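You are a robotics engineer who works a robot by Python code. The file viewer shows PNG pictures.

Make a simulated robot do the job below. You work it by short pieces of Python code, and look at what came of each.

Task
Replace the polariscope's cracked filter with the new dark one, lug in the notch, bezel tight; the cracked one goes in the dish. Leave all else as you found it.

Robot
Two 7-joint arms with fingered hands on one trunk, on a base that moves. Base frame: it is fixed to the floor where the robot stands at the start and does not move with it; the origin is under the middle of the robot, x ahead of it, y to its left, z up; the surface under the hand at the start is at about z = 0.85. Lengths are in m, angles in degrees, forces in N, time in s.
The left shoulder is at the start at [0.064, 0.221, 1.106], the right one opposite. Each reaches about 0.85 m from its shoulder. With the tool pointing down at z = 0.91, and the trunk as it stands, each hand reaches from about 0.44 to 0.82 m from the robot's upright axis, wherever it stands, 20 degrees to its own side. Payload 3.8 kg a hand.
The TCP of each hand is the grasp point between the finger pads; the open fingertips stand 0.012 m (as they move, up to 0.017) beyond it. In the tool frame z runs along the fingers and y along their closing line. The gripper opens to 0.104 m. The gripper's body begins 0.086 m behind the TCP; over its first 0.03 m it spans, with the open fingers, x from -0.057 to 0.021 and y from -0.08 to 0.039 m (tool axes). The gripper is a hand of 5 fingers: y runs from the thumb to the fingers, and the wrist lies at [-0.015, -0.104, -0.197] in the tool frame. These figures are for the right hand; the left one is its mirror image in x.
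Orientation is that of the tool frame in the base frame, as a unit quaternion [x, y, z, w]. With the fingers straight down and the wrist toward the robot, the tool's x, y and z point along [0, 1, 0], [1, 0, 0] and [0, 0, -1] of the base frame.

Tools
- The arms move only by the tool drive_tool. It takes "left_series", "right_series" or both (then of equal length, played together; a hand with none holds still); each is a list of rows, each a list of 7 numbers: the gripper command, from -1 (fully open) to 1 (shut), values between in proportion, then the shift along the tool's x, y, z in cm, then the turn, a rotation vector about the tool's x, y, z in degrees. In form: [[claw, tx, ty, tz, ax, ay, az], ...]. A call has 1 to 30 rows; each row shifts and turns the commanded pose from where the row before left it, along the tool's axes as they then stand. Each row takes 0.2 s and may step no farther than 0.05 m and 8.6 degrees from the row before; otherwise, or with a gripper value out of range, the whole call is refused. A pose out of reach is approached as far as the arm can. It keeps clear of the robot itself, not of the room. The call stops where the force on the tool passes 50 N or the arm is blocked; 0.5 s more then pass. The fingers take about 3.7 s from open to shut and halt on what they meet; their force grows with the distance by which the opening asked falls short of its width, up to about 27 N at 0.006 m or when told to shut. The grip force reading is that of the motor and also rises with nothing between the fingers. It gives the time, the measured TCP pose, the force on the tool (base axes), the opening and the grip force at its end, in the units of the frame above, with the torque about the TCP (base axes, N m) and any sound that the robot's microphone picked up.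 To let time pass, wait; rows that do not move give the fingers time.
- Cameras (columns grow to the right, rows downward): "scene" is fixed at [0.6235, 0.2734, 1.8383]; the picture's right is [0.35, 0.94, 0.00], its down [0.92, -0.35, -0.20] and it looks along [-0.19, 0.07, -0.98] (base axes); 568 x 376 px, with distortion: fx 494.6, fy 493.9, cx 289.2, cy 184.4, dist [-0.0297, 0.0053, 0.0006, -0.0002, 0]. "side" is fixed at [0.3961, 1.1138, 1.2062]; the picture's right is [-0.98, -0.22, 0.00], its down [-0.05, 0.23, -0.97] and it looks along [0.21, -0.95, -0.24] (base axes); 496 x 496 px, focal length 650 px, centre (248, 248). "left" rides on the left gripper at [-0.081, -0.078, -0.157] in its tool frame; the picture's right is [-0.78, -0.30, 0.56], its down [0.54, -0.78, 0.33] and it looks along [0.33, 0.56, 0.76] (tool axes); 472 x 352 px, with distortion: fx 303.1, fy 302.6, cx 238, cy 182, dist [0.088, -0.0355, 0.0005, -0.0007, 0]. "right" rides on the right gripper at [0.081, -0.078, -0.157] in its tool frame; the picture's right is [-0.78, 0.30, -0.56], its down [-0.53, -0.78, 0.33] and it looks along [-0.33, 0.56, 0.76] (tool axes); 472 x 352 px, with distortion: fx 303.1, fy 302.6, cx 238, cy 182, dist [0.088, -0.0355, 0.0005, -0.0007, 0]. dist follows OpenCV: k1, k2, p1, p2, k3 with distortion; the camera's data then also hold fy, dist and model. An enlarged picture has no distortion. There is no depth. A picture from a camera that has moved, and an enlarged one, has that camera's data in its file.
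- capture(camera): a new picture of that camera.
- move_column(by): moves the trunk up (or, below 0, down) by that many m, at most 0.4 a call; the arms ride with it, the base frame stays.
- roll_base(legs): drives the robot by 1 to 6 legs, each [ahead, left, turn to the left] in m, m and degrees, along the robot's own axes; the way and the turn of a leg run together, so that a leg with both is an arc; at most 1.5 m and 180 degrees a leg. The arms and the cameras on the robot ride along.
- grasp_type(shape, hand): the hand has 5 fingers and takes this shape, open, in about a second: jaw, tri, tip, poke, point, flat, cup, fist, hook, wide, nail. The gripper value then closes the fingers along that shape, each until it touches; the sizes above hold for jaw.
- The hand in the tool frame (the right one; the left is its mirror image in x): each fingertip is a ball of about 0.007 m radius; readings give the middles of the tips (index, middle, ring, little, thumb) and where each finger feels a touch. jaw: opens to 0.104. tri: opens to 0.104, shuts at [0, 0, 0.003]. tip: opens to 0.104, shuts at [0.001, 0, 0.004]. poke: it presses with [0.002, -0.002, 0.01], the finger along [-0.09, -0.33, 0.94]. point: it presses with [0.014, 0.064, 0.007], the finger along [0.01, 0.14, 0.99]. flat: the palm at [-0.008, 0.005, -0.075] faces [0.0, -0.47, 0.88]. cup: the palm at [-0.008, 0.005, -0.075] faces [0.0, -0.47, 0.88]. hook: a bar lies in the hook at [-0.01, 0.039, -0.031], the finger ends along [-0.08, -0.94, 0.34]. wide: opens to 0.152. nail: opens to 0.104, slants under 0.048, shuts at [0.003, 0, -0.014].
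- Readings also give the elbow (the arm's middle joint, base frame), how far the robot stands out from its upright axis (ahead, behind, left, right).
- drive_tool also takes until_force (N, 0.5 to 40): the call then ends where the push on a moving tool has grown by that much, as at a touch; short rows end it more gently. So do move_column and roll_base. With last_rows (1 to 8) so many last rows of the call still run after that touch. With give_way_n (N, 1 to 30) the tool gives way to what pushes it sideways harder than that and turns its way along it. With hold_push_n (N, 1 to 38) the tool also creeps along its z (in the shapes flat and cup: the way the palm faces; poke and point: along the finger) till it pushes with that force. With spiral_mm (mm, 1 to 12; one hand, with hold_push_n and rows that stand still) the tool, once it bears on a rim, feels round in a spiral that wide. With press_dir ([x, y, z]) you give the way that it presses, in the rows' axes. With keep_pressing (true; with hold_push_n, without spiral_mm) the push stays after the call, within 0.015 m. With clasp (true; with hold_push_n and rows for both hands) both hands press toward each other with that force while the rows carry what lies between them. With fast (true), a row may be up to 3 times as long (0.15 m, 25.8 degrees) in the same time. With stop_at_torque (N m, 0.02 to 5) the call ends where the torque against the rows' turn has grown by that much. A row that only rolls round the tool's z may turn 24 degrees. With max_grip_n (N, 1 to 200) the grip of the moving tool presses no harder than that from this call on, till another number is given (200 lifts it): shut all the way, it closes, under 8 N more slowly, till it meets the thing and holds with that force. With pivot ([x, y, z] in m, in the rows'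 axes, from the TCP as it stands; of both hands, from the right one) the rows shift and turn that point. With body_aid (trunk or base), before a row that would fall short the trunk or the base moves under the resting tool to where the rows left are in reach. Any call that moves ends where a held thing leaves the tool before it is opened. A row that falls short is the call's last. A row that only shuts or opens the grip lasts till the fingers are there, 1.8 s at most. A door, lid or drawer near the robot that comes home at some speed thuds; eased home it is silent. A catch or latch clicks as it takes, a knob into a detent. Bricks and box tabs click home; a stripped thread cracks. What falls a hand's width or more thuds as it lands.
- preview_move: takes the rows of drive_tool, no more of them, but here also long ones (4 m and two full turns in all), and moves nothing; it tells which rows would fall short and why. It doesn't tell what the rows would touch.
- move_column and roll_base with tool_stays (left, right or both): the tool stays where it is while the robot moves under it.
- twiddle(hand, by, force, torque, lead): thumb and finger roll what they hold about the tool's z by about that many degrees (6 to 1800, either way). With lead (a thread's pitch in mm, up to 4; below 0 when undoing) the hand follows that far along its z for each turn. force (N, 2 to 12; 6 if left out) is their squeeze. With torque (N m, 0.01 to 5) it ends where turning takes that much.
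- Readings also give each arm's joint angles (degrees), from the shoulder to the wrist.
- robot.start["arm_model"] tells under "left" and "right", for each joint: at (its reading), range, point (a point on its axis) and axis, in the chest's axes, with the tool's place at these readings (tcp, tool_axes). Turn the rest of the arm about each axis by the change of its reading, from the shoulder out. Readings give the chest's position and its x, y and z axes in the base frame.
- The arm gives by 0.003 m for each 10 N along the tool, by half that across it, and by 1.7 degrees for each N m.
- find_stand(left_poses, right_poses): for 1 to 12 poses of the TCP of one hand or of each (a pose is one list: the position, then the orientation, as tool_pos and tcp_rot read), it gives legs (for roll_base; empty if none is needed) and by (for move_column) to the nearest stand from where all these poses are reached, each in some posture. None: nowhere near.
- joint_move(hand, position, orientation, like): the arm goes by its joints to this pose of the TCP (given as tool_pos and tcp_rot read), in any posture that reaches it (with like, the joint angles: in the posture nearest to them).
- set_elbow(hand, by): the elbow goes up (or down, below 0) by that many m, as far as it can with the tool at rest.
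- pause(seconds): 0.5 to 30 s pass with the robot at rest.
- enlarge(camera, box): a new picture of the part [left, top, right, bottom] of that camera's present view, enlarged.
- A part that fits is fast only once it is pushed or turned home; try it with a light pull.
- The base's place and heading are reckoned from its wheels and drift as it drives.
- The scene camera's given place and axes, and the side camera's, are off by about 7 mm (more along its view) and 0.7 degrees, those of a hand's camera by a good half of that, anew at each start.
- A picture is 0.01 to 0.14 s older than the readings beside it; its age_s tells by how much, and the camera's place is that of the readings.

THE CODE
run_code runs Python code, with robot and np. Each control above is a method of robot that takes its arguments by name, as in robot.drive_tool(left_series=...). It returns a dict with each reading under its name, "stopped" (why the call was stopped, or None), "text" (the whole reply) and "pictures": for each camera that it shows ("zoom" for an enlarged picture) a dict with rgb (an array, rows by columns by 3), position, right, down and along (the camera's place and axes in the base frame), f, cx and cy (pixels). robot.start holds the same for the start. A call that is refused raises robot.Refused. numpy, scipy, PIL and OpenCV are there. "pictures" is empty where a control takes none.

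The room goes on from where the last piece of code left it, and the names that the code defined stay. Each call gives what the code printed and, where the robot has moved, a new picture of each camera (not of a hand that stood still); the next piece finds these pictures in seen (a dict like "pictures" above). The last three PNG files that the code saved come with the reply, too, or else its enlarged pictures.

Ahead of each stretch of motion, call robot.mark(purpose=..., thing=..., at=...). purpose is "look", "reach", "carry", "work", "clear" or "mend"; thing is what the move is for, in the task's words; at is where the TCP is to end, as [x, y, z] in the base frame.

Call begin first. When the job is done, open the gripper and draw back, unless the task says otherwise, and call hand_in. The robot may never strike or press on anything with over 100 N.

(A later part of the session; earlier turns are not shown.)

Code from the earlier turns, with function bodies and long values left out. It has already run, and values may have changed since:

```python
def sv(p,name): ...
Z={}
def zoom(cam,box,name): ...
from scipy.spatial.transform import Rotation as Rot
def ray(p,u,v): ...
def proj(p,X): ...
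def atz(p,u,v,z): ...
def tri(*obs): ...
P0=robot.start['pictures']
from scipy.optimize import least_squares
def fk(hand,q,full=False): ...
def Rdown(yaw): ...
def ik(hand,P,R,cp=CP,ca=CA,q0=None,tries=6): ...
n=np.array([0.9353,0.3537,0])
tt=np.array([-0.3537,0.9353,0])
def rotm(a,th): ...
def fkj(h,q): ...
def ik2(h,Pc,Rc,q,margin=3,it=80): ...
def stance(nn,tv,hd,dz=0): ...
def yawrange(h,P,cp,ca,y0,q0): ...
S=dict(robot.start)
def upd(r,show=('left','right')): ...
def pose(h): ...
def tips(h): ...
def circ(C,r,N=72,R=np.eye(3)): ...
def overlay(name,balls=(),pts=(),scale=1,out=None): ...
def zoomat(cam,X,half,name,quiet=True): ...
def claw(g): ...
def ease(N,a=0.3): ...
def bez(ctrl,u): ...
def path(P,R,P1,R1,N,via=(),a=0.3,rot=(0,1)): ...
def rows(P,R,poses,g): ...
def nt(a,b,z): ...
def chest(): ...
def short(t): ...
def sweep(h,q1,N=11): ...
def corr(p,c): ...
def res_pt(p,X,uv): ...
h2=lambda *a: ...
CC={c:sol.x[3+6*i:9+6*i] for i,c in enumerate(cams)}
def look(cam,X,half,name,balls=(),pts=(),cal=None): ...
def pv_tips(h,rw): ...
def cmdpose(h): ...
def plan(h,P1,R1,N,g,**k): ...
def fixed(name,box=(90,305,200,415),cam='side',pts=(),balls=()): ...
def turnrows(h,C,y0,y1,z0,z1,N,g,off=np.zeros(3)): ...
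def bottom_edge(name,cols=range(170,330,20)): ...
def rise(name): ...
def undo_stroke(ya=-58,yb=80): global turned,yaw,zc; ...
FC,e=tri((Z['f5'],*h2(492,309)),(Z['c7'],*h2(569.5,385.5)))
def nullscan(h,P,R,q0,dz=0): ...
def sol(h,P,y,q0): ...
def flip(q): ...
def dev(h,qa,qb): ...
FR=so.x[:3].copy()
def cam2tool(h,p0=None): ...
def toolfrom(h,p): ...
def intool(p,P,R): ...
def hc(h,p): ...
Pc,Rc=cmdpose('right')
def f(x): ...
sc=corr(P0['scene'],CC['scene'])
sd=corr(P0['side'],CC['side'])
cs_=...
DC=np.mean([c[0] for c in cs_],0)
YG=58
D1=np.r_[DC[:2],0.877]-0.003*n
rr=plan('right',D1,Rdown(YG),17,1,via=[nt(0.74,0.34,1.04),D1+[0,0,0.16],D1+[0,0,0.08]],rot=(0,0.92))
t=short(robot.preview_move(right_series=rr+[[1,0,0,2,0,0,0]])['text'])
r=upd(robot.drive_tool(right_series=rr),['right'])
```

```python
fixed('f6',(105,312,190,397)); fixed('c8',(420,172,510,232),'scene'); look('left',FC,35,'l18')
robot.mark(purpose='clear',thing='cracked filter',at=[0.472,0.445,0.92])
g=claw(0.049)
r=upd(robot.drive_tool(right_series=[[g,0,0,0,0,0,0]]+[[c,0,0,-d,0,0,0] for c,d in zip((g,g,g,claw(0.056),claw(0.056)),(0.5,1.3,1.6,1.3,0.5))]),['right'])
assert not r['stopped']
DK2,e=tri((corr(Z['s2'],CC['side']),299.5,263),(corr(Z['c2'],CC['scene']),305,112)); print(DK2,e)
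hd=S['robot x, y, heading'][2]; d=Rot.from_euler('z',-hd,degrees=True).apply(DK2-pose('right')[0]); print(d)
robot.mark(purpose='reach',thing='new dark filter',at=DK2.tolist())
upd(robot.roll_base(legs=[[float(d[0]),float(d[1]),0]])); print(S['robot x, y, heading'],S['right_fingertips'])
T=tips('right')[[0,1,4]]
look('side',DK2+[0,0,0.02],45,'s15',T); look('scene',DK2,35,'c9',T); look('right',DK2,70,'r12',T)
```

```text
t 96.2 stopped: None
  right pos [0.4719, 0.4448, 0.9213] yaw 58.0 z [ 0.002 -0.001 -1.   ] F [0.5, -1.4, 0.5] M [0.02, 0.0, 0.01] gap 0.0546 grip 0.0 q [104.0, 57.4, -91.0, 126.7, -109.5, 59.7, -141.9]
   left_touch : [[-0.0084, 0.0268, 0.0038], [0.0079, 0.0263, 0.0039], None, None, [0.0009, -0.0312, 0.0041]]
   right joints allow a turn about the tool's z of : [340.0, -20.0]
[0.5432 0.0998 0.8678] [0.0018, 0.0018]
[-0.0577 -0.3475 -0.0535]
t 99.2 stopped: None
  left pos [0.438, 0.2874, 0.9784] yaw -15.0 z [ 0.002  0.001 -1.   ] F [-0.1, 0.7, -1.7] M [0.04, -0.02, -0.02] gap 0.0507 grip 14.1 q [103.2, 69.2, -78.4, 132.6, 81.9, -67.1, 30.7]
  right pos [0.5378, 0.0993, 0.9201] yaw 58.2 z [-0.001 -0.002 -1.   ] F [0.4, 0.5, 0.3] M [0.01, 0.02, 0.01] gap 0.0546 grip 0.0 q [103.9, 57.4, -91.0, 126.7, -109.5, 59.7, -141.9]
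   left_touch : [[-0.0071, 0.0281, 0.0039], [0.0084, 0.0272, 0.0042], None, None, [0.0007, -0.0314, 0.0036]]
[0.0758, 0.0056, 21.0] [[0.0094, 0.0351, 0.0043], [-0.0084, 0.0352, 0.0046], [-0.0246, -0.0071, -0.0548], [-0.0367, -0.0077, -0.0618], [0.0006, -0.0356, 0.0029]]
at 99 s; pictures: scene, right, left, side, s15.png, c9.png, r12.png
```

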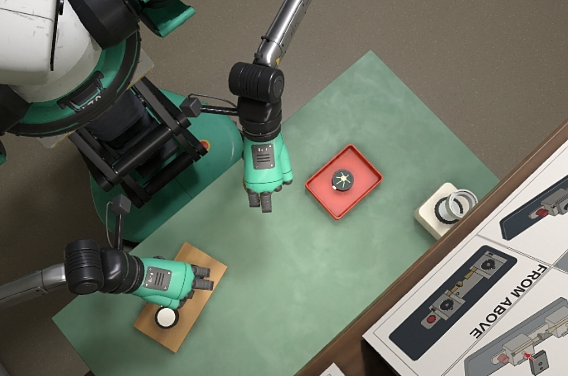

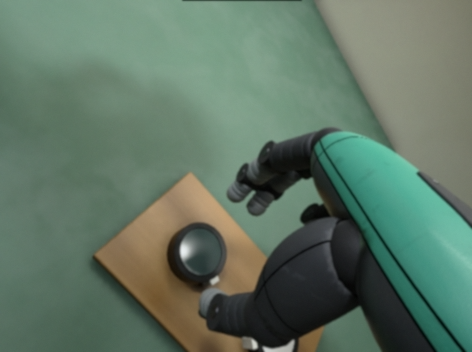

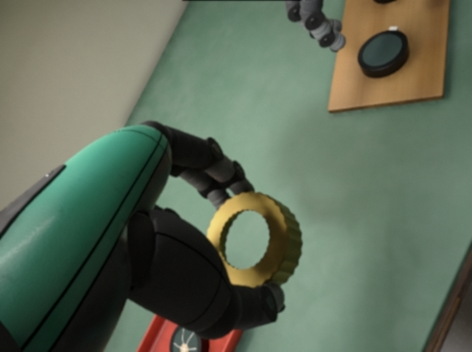

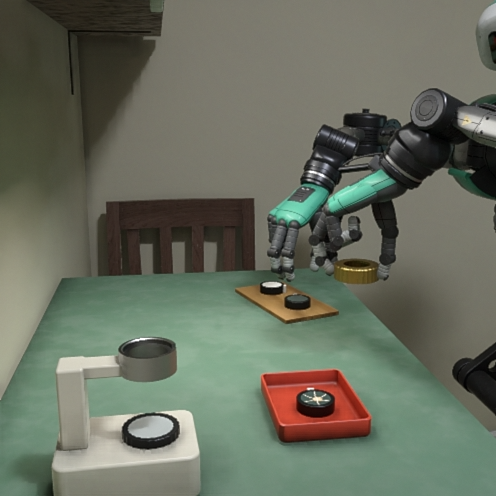

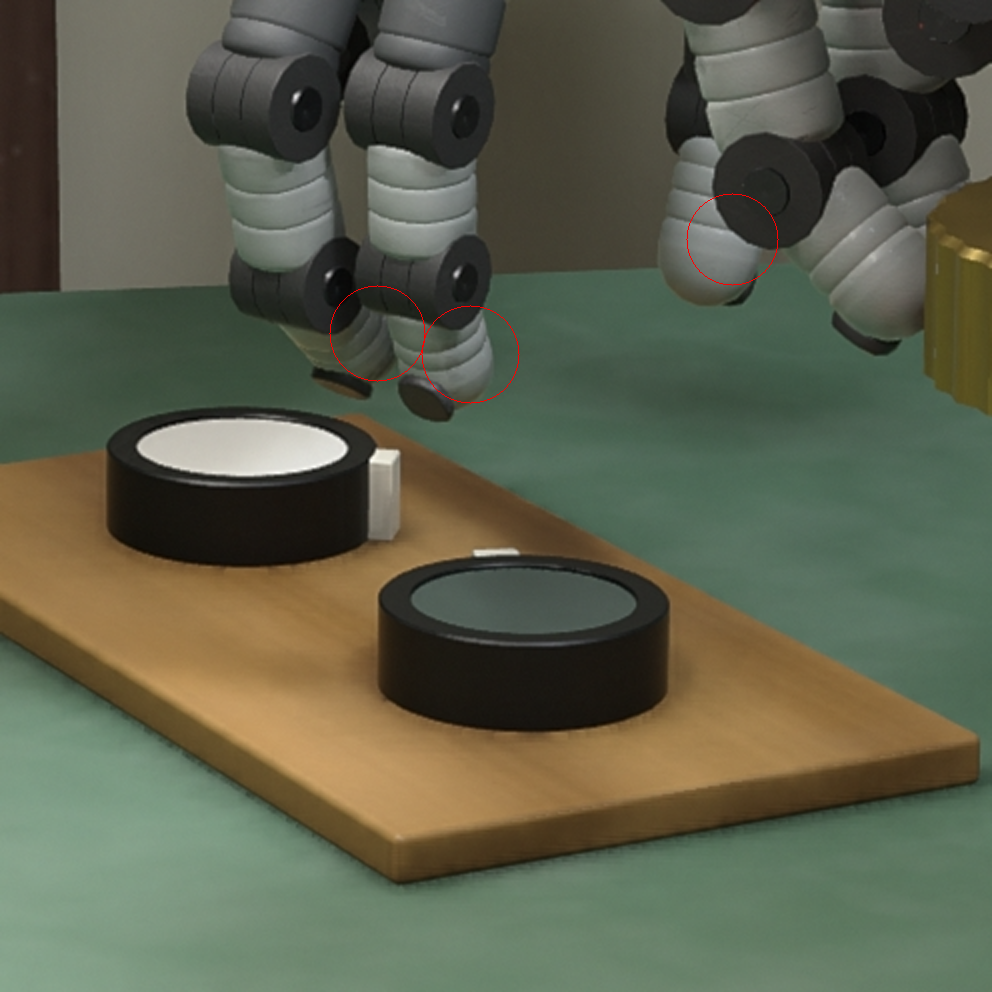

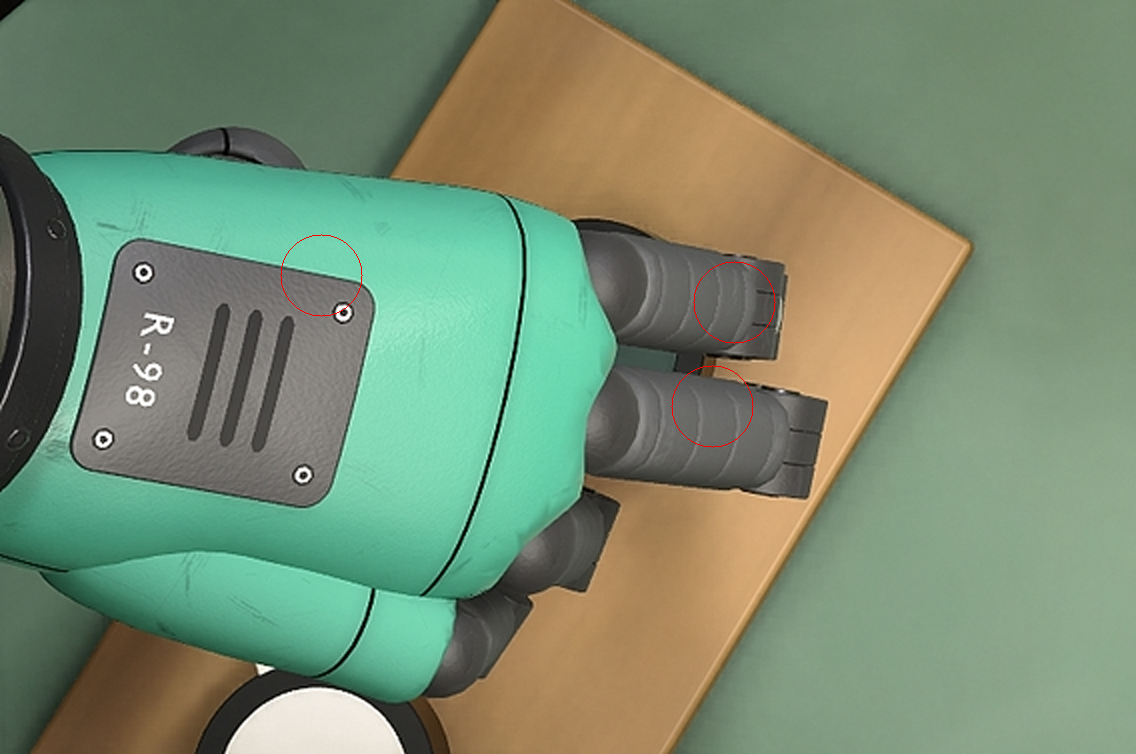

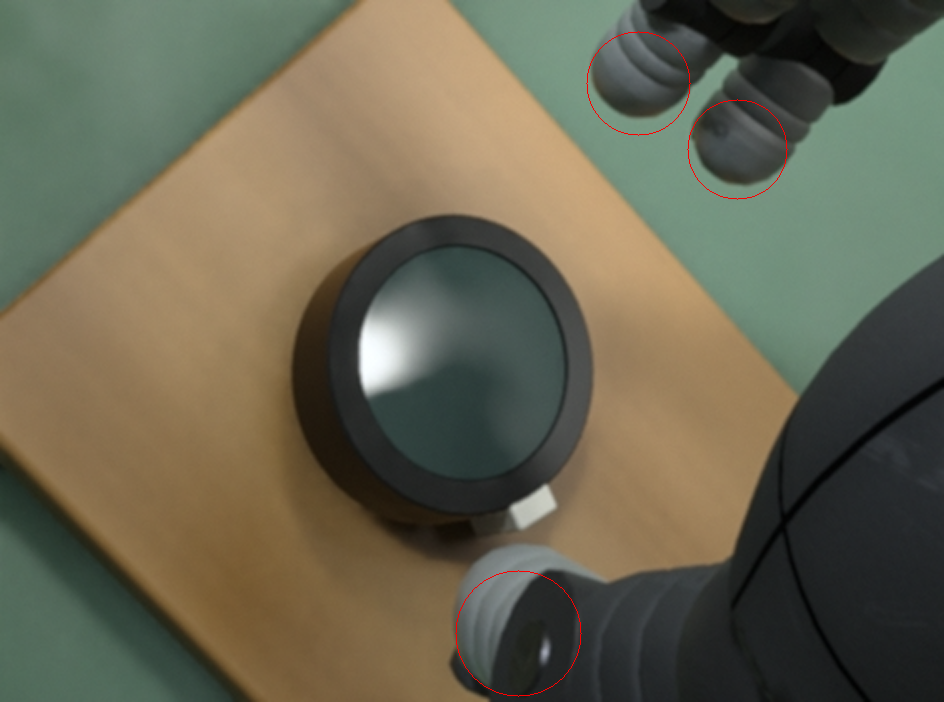

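```python
Pm,Rm=pose('right'); rc=hc('right',Z['r12_raw'])
X,e=tri((rc,*h2(462,362)),(intool(Z['s15'],Pm,Rm),*h2(547,585))); print(X,e)
E=np.array([atz(rc,*h2(*uv),X[2]) for uv in[(357,350),(567,370),(455,245),(470,480)]]); print(np.linalg.norm(E-X,axis=1))
L=atz(rc,*h2(533,507),X[2])-X; print(L,np.linalg.norm(L),np.degrees(np.arctan2(L[0],L[1])))
Pc,Rc=cmdpose('right'); print(Pc,Pm)
DR=Pc+Rc@X; print(DR)
G=DR+[0,0,0.0005]+Rdown(YG)@np.array([0,0.0007,0])
robot.mark(purpose='reach',thing='new dark filter',at=G.tolist())
upd(robot.drive_tool(right_series=plan('right',G,Rdown(YG),7,claw(0.051),via=[G+[0,0,0.03]])),['right']); print(S['right_fingertips'])
def lookh(h,name,box,pts=(),balls=()):
    p=robot.enlarge(camera=h,box=list(box))['pictures']['zoom']; Z[name+'_raw']=p; Z[name]=hc(h,p); overlay(name,balls,pts,scale=2)
RB=(130,165,310,315)
look('side',DK2,42,'s16',tips('right')[[0,1,4]]); lookh('right','r13',RB,[circ([0,-0.0007,0.0005],0.0168)],np.array(S['right_fingertips'])[[0,1,4]]); look('left',DK2,40,'l19',tips('right')[[0,1,4]])
```

```text
[-0.0011  0.0043  0.0489] [0.0003, 0.0003]
[0.017  0.0177 0.0175 0.0168]
[-0.0187 -0.0141  0.    ] 0.023392456756620664 -127.0809030510405
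[0.539  0.0995 0.9212] [0.5378 0.0993 0.9201]
[0.5422 0.1025 0.8723]
right max step cm 0.89 deg 0.03
t 101.4 stopped: None
  right pos [0.5424, 0.1035, 0.8733] yaw 58.2 z [-0.001 -0.002 -1.   ] F [-0.1, 0.4, -0.8] M [0.01, -0.01, -0.03] gap 0.0502 grip 0.0 q [98.5, 56.4, -94.1, 125.3, -117.3, 55.4, -140.2]
   left_touch : [[-0.0077, 0.0278, 0.0042], [0.0085, 0.0283, 0.0037], None, None, [0.0001, -0.0314, 0.003]]
   right joints allow a turn about the tool's z of : [330.0, -20.0]
[[0.0085, 0.0326, 0.004], [-0.0088, 0.0321, 0.0042], [-0.0246, -0.0071, -0.0548], [-0.0367, -0.0077, -0.0618], [0.0, -0.0328, 0.0022]]
at 101 s; pictures: scene, right, side, s16.png, r13.png, l19.png
```

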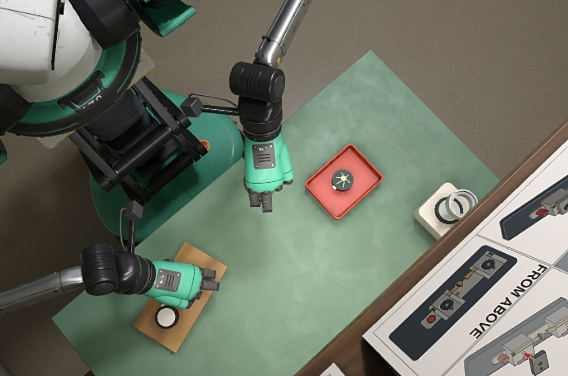

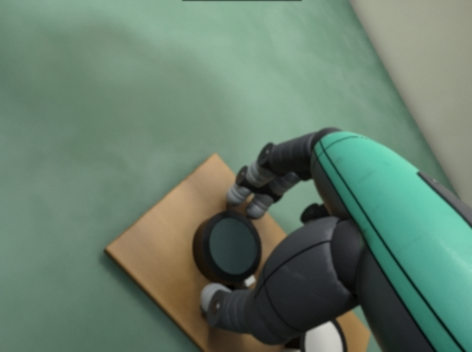

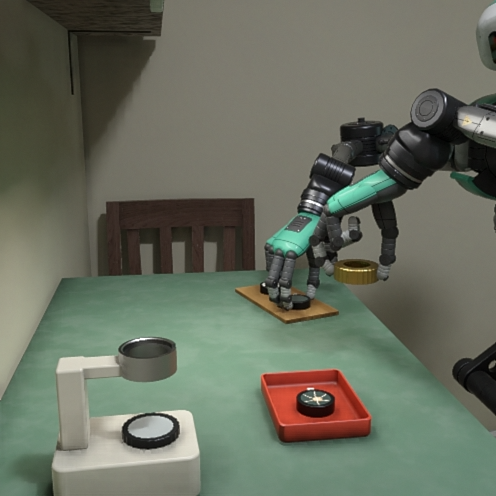

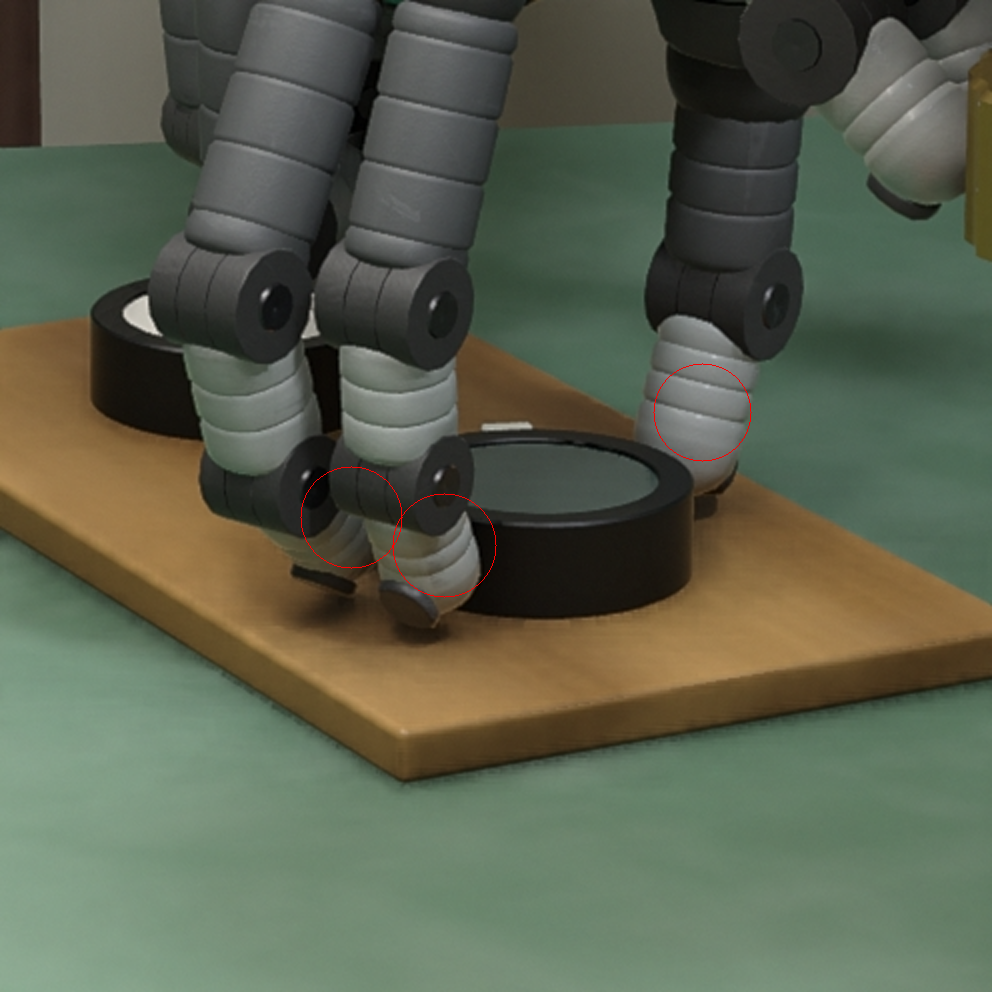

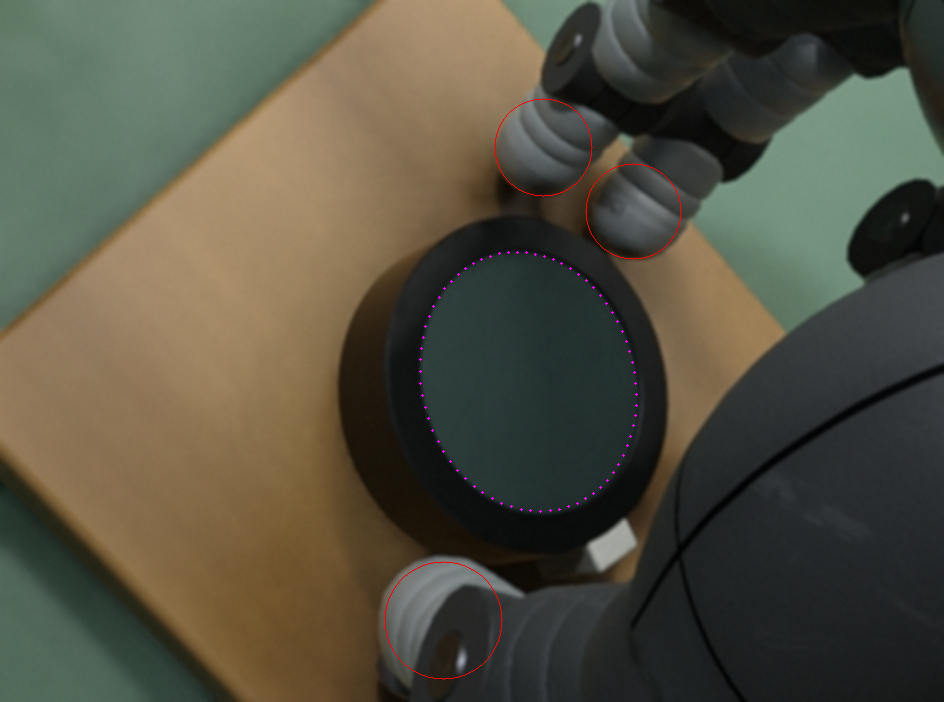

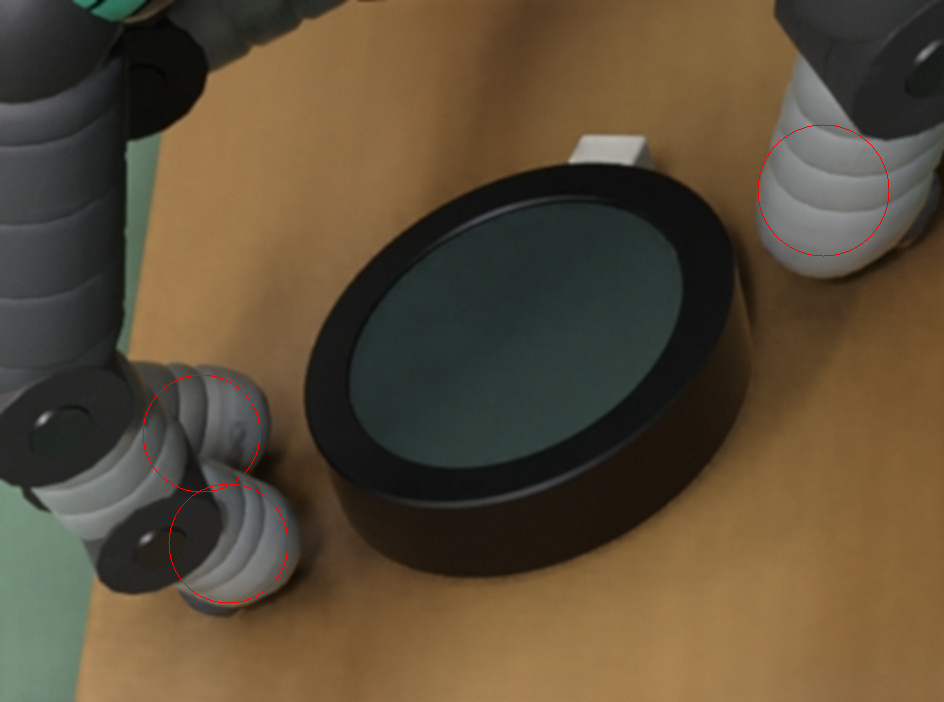

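```python
upd(robot.drive_tool(right_series=[[1,0,0,0,0,0,0]],max_grip_n=8),['right']); print(S['right_fingertips'])
lookh('right','r14',RB)
assert sum(t is not None for t in S['right_touch'])==3 and 0.034<S['right_finger_gap']<0.043
Pc,Rc=cmdpose('right')
# hand position that the return sidestep will bring to just in front of and above the seat
back=nt(0.135,0.345,0)-np.r_[S['robot x, y, heading'][:2],0]; print(back)
PRE=np.r_[FR[:2],1.045]-0.02*n-0.02*tt
rr=plan('right',PRE-back,Rdown(-31),17,1,via=[Pc+[0,0,0.1]],rot=(0.05,1))
t=short(robot.preview_move(right_series=rr)['text']); print(t)
assert 'short' not in t[0]
robot.mark(purpose='carry',thing='new dark filter',at=[0.604,0.608,0.992])
upd(robot.drive_tool(right_series=rr),['right']); print(S['right_fingertips'])
lookh('right','r15',RB); look('side',pose('right')[0],42,'s17')
```

```text
t 103.0 stopped: None
  right pos [0.5425, 0.1035, 0.8732] yaw 58.2 z [-0.001 -0.002 -1.   ] F [0.2, 0.0, 0.5] M [0.01, 0.01, -0.03] gap 0.0374 grip 8.6 q [98.5, 56.4, -94.1, 125.3, -117.3, 55.4, -140.2]
   left_mean force : [0.25, 0.14, -1.41]
   left_touch : [[-0.0077, 0.0281, 0.0041], [0.0079, 0.0278, 0.0038], None, None, [0.0002, -0.0306, 0.0031]]
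   right_mean force : [0.07, 0.13, -0.09]
   right_touch : [[0.007, 0.0215, 0.0036], [-0.007, 0.02, 0.0042], None, None, [0.001, -0.0225, 0.0026]]
   right joints allow a turn about the tool's z of : [330.0, -20.0]
[[0.0089, 0.0249, 0.0044], [-0.0085, 0.0245, 0.0037], [-0.0253, -0.0068, -0.0606], [-0.0364, -0.0082, -0.0672], [0.001, -0.027, 0.0036]]
[-0.0715  0.3645  0.    ]
right max step cm 1.91 deg 7.05
['every row is in reach']
t 106.7 stopped: None
  right pos [0.6646, 0.2189, 1.0453] yaw -31.1 z [-0.002 -0.005 -1.   ] F [0.6, 0.7, -0.8] M [0.01, -0.03, 0.01] gap 0.0372 grip 7.9 q [118.2, 0.7, -93.2, 56.2, -110.6, 106.9, -79.9]
   left_touch : [[-0.0078, 0.0283, 0.0047], [0.0082, 0.0277, 0.0039], None, None, [-0.0005, -0.0303, 0.0022]]
   right_touch : [[0.0072, 0.0207, 0.004], [-0.0074, 0.0204, 0.0039], None, None, [0.0006, -0.0216, 0.0032]]
   right joints allow a turn about the tool's z of : [20.0, -90.0]
[[0.0089, 0.0249, 0.0044], [-0.0085, 0.0245, 0.0037], [-0.0248, -0.0041, -0.0657], [-0.0375, -0.0058, -0.0703], [0.0012, -0.0274, 0.0035]]
at 107 s; pictures: scene, right, side, r14.png, r15.png, s17.png
```

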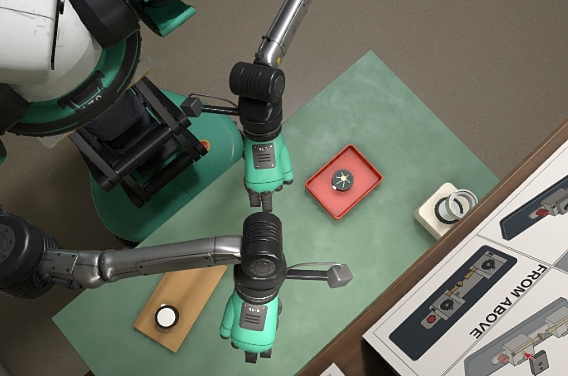

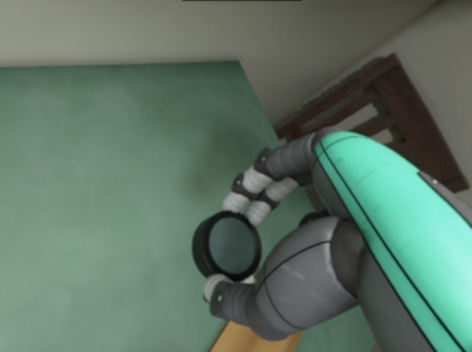

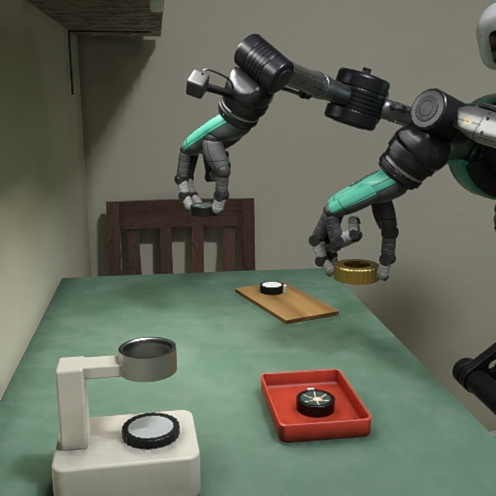

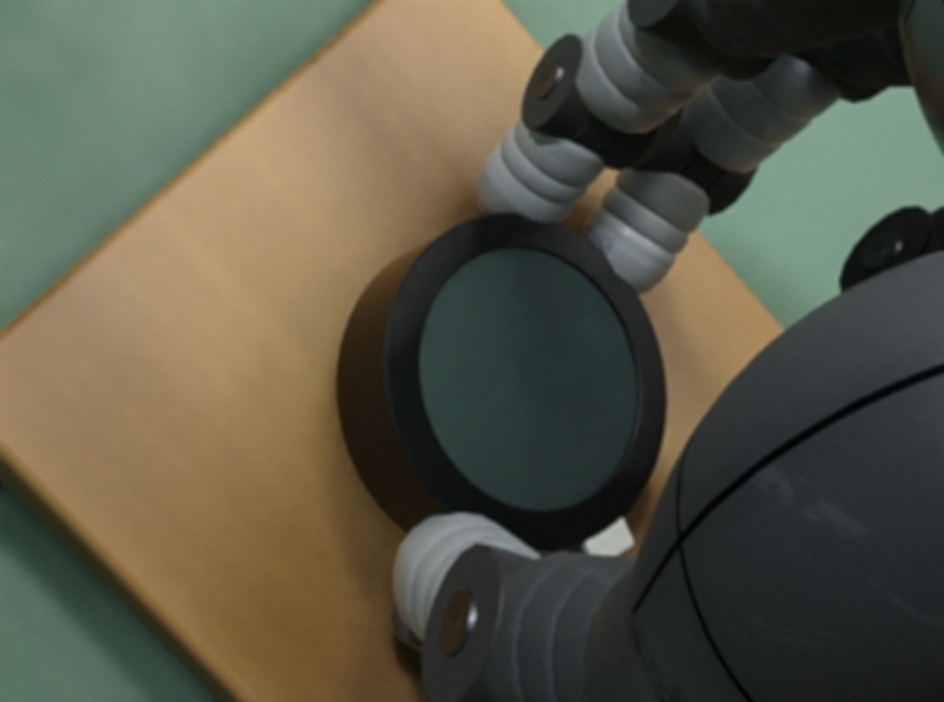

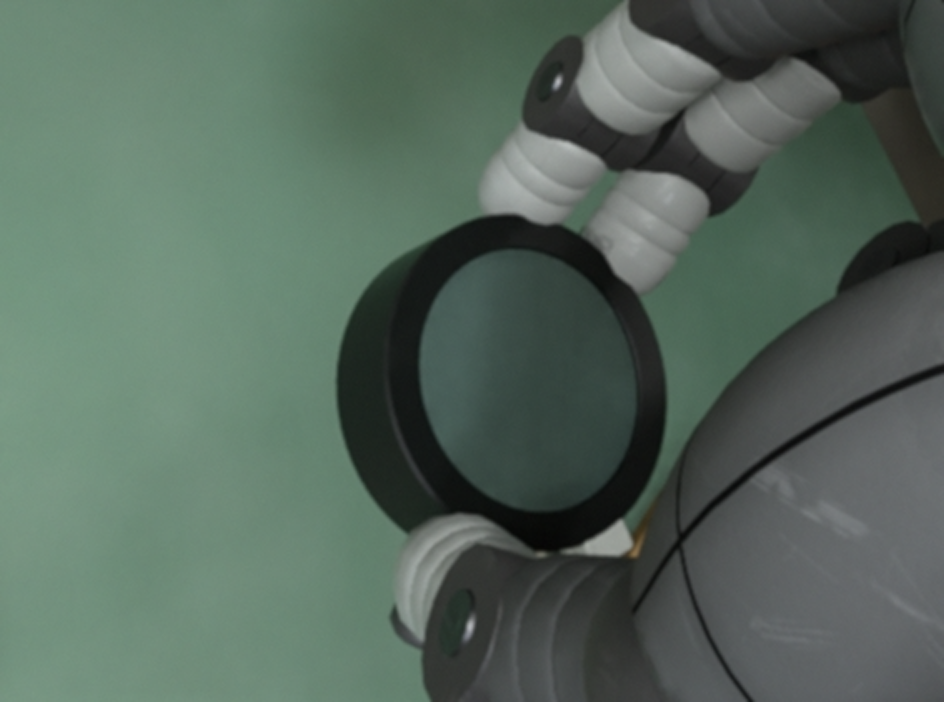

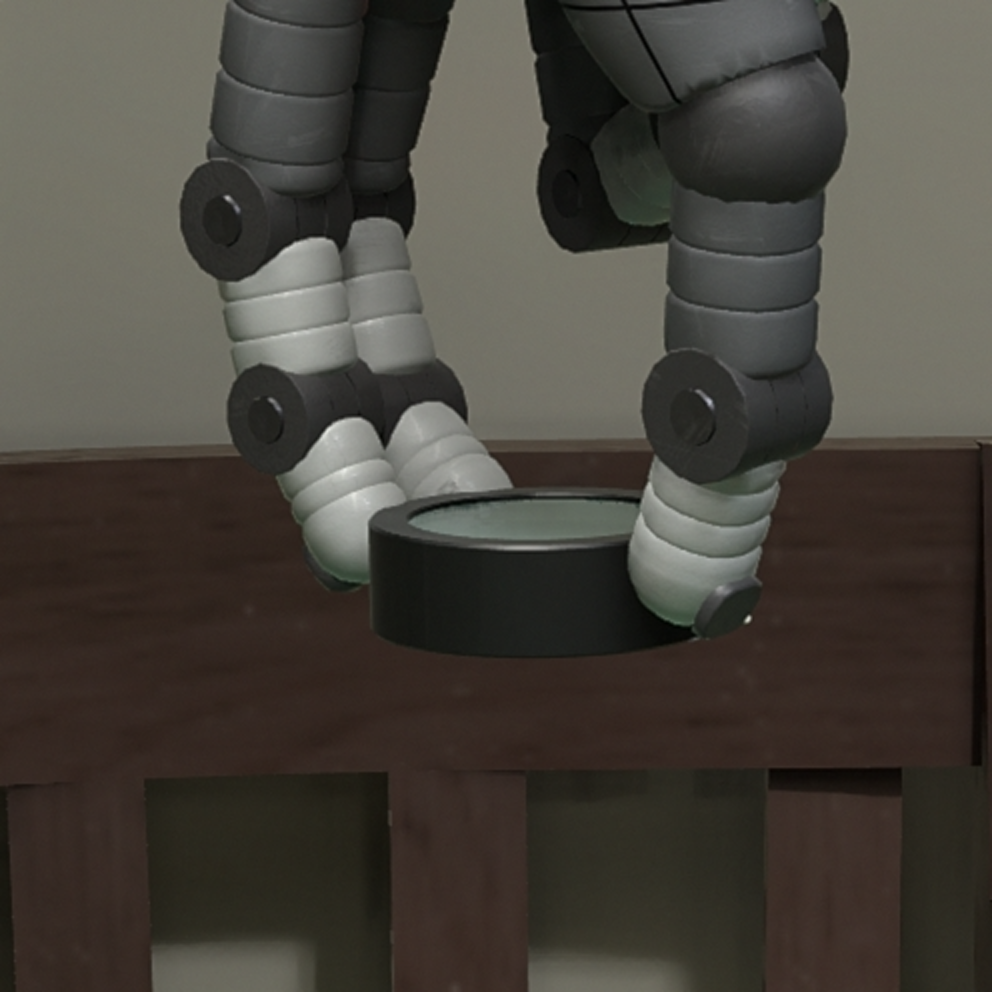

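```python
hd=S['robot x, y, heading'][2]; d=Rot.from_euler('z',-hd,degrees=True).apply(back)
upd(robot.roll_base(legs=[[float(d[0]),float(d[1]),0]])); print(S['robot x, y, heading'])
RIM=FC-[0,0,0.0085]
look('side',FC+[0,0,0.02],55,'s18',(),[circ(RIM,0.0253)]); look('left',FC+[0,0,0.02],55,'l20',(),[circ(RIM,0.0253)]); lookh('right','r16',(90,150,310,315))
```

```text
t 109.5 stopped: None
  left pos [0.3706, 0.6445, 0.9792] yaw -14.7 z [ 0.  0. -1.] F [-0.1, 0.2, -1.4] M [-0.02, 0.01, -0.01] gap 0.0507 grip 14.3 q [103.1, 69.2, -78.5, 132.6, 81.8, -67.0, 30.7]
  right pos [0.5998, 0.5732, 1.0429] yaw -31.0 z [ 0.001 -0.002 -1.   ] F [0.0, 0.7, 0.5] M [-0.01, 0.01, 0.03] gap 0.0372 grip 7.8 q [118.1, 0.9, -93.1, 56.5, -110.6, 106.7, -79.7]
   left_touch : [[-0.0076, 0.0279, 0.0038], [0.0082, 0.0275, 0.0039], None, None, [0.0004, -0.0302, 0.0027]]
   right_touch : [[0.007, 0.0211, 0.0041], [-0.0071, 0.0202, 0.0043], None, None, [0.0006, -0.0219, 0.0027]]
[0.0113, 0.36, 21.0]
at 109 s; pictures: scene, right, left, side, s18.png, l20.png, r16.png
```

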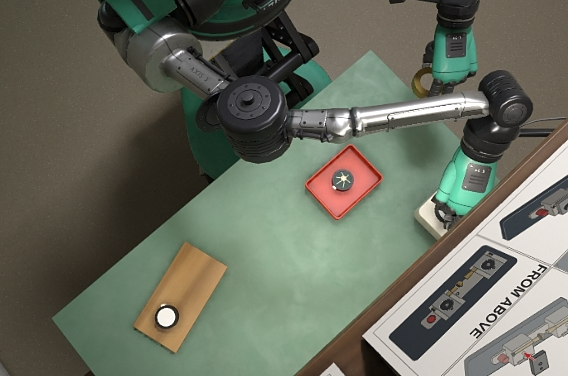

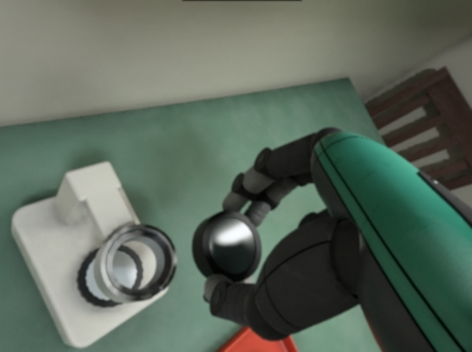

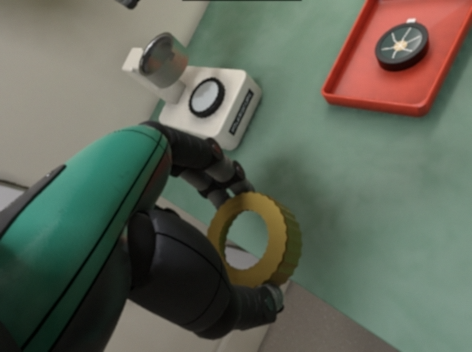

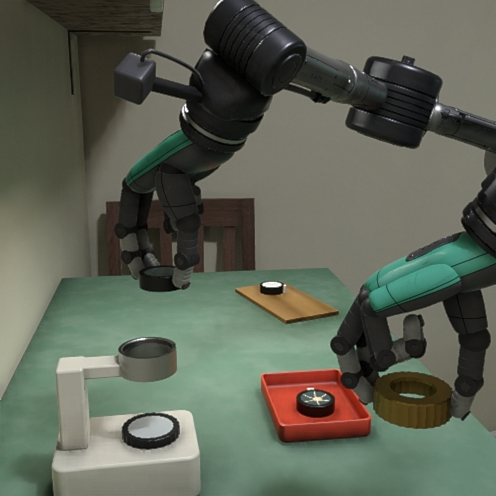

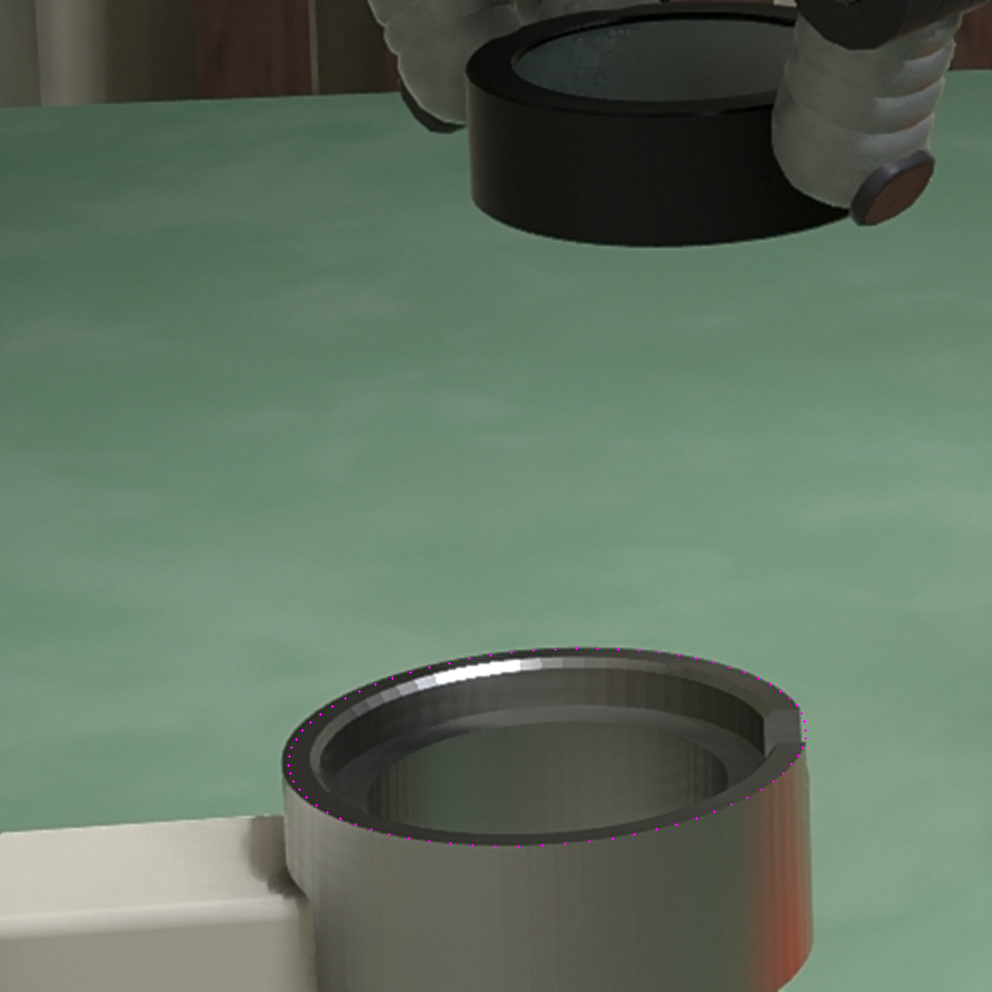

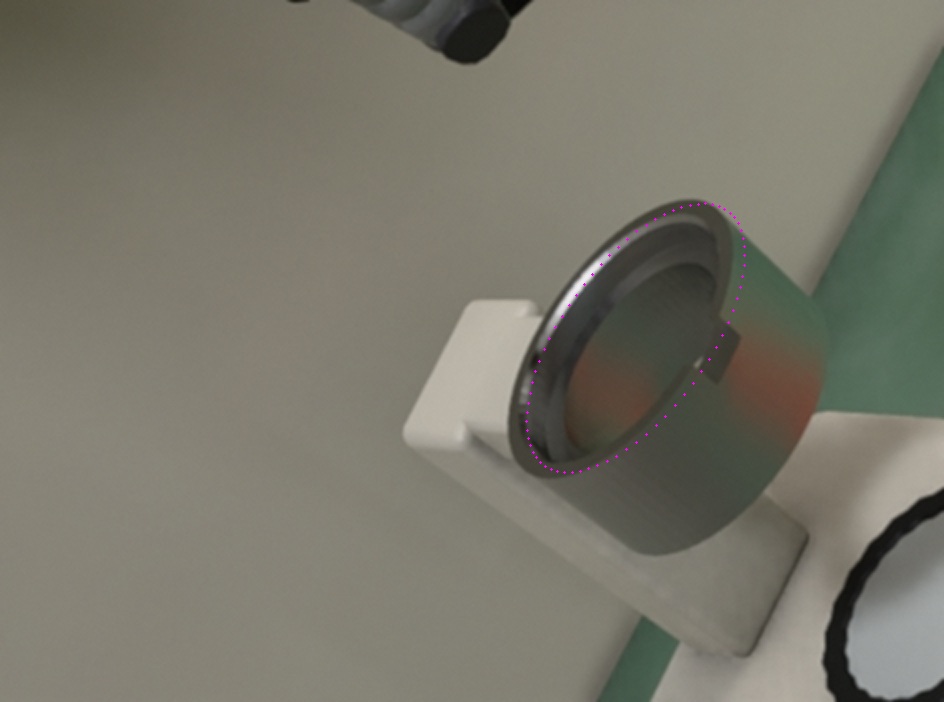

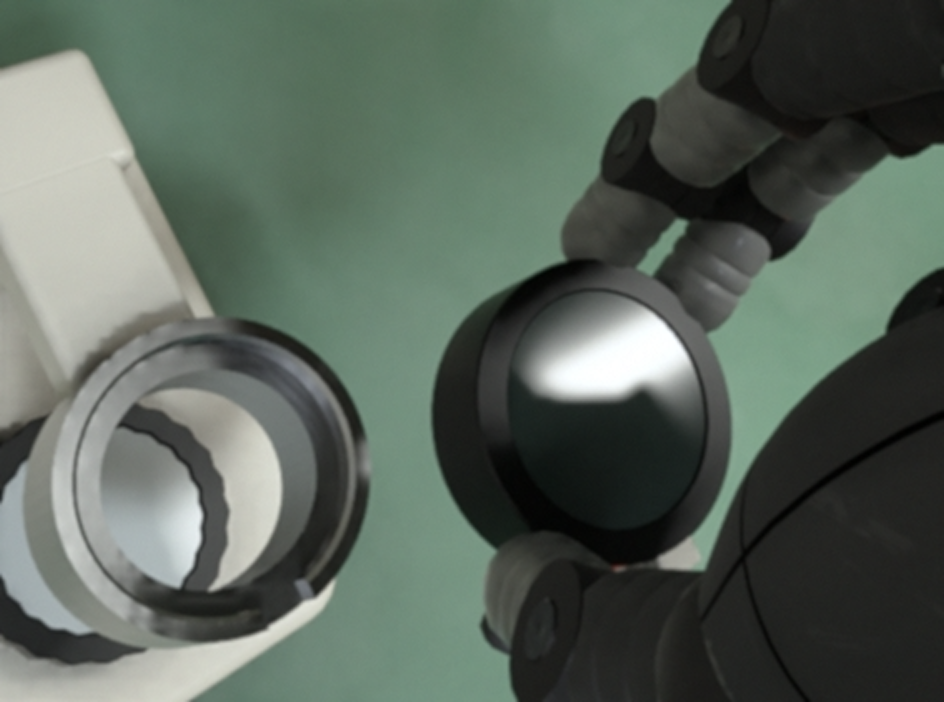

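```python
Pc,Rc=cmdpose('right'); print(Pc,np.degrees(np.arctan2(Rc[1,1],Rc[0,1])))
zr=Pc[2]-0.9827
E=np.array([atz(Z['r16'],*h2(*uv),zr) for uv in[(52,478),(370,470),(215,318),(200,641),(100,361),(326,361),(337,575),(95,592)]])
def cfit(E):
    s=least_squares(lambda x:np.linalg.norm(E[:,:2]-x[:2],axis=1)-x[2],np.r_[E[:,:2].mean(0),0.02],x_scale=0.001); return s.x,s.fun
c,res=cfit(E); print(c,res)
Ft=atz(Z['r15'],*h2(527.5,380),0.0005); 
E=np.array([atz(Z['r15'],*h2(*uv),0.0005) for uv in[(419,363),(636,395),(515,249),(541,511)]]); cf,_=cfit(E); print(Ft,cf)
SR=Pc+Rc@np.r_[c[:2],zr]; print(SR)
YI=-30.7
H=SR+[0,0,0.0175]-Rdown(YI)@np.r_[cf[:2],0]; print(H)
assert np.linalg.norm(SR[:2]-FC[:2])<0.008
upd(robot.drive_tool(right_series=plan('right',H,Rdown(YI),8,1,via=[H+[0,0,0.03]])),['right'])
fixed('f7',(100,300,195,395)); look('left',FC,32,'l21'); lookh('right','r17',RB)
```

```text
[0.599  0.5724 1.0441] -30.86941077277466
[ 0.0326 -0.0172  0.026 ] [-0.     -0.     -0.0004 -0.      0.0005  0.0001  0.0002 -0.0002]
[ 0.0007 -0.0014  0.0005] [ 0.0002 -0.0005  0.0169]
[0.6009 0.6091 0.9826]
[0.6013 0.6087 1.0001]
right max step cm 0.98 deg 0.03
t 111.9 stopped: None
  right pos [0.6019, 0.6076, 1.0007] yaw -31.0 z [ 0.001 -0.002 -1.   ] F [-0.3, -0.3, 0.7] M [0.0, 0.02, 0.01] gap 0.0372 grip 7.5 q [113.8, -7.7, -95.6, 45.2, -112.3, 102.1, -80.5]
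   left_touch : [[-0.0079, 0.0283, 0.005], [0.0081, 0.0276, 0.0042], None, None, [0.0001, -0.0311, 0.0024]]
   right_touch : [[0.0073, 0.0204, 0.0036], [-0.0074, 0.0196, 0.0032], None, None, [0.0008, -0.0228, 0.003]]
   right joints allow a turn about the tool's z of : [10.0, -90.0]
at 112 s; pictures: scene, right, side, f7.png, l21.png, r17.png
```

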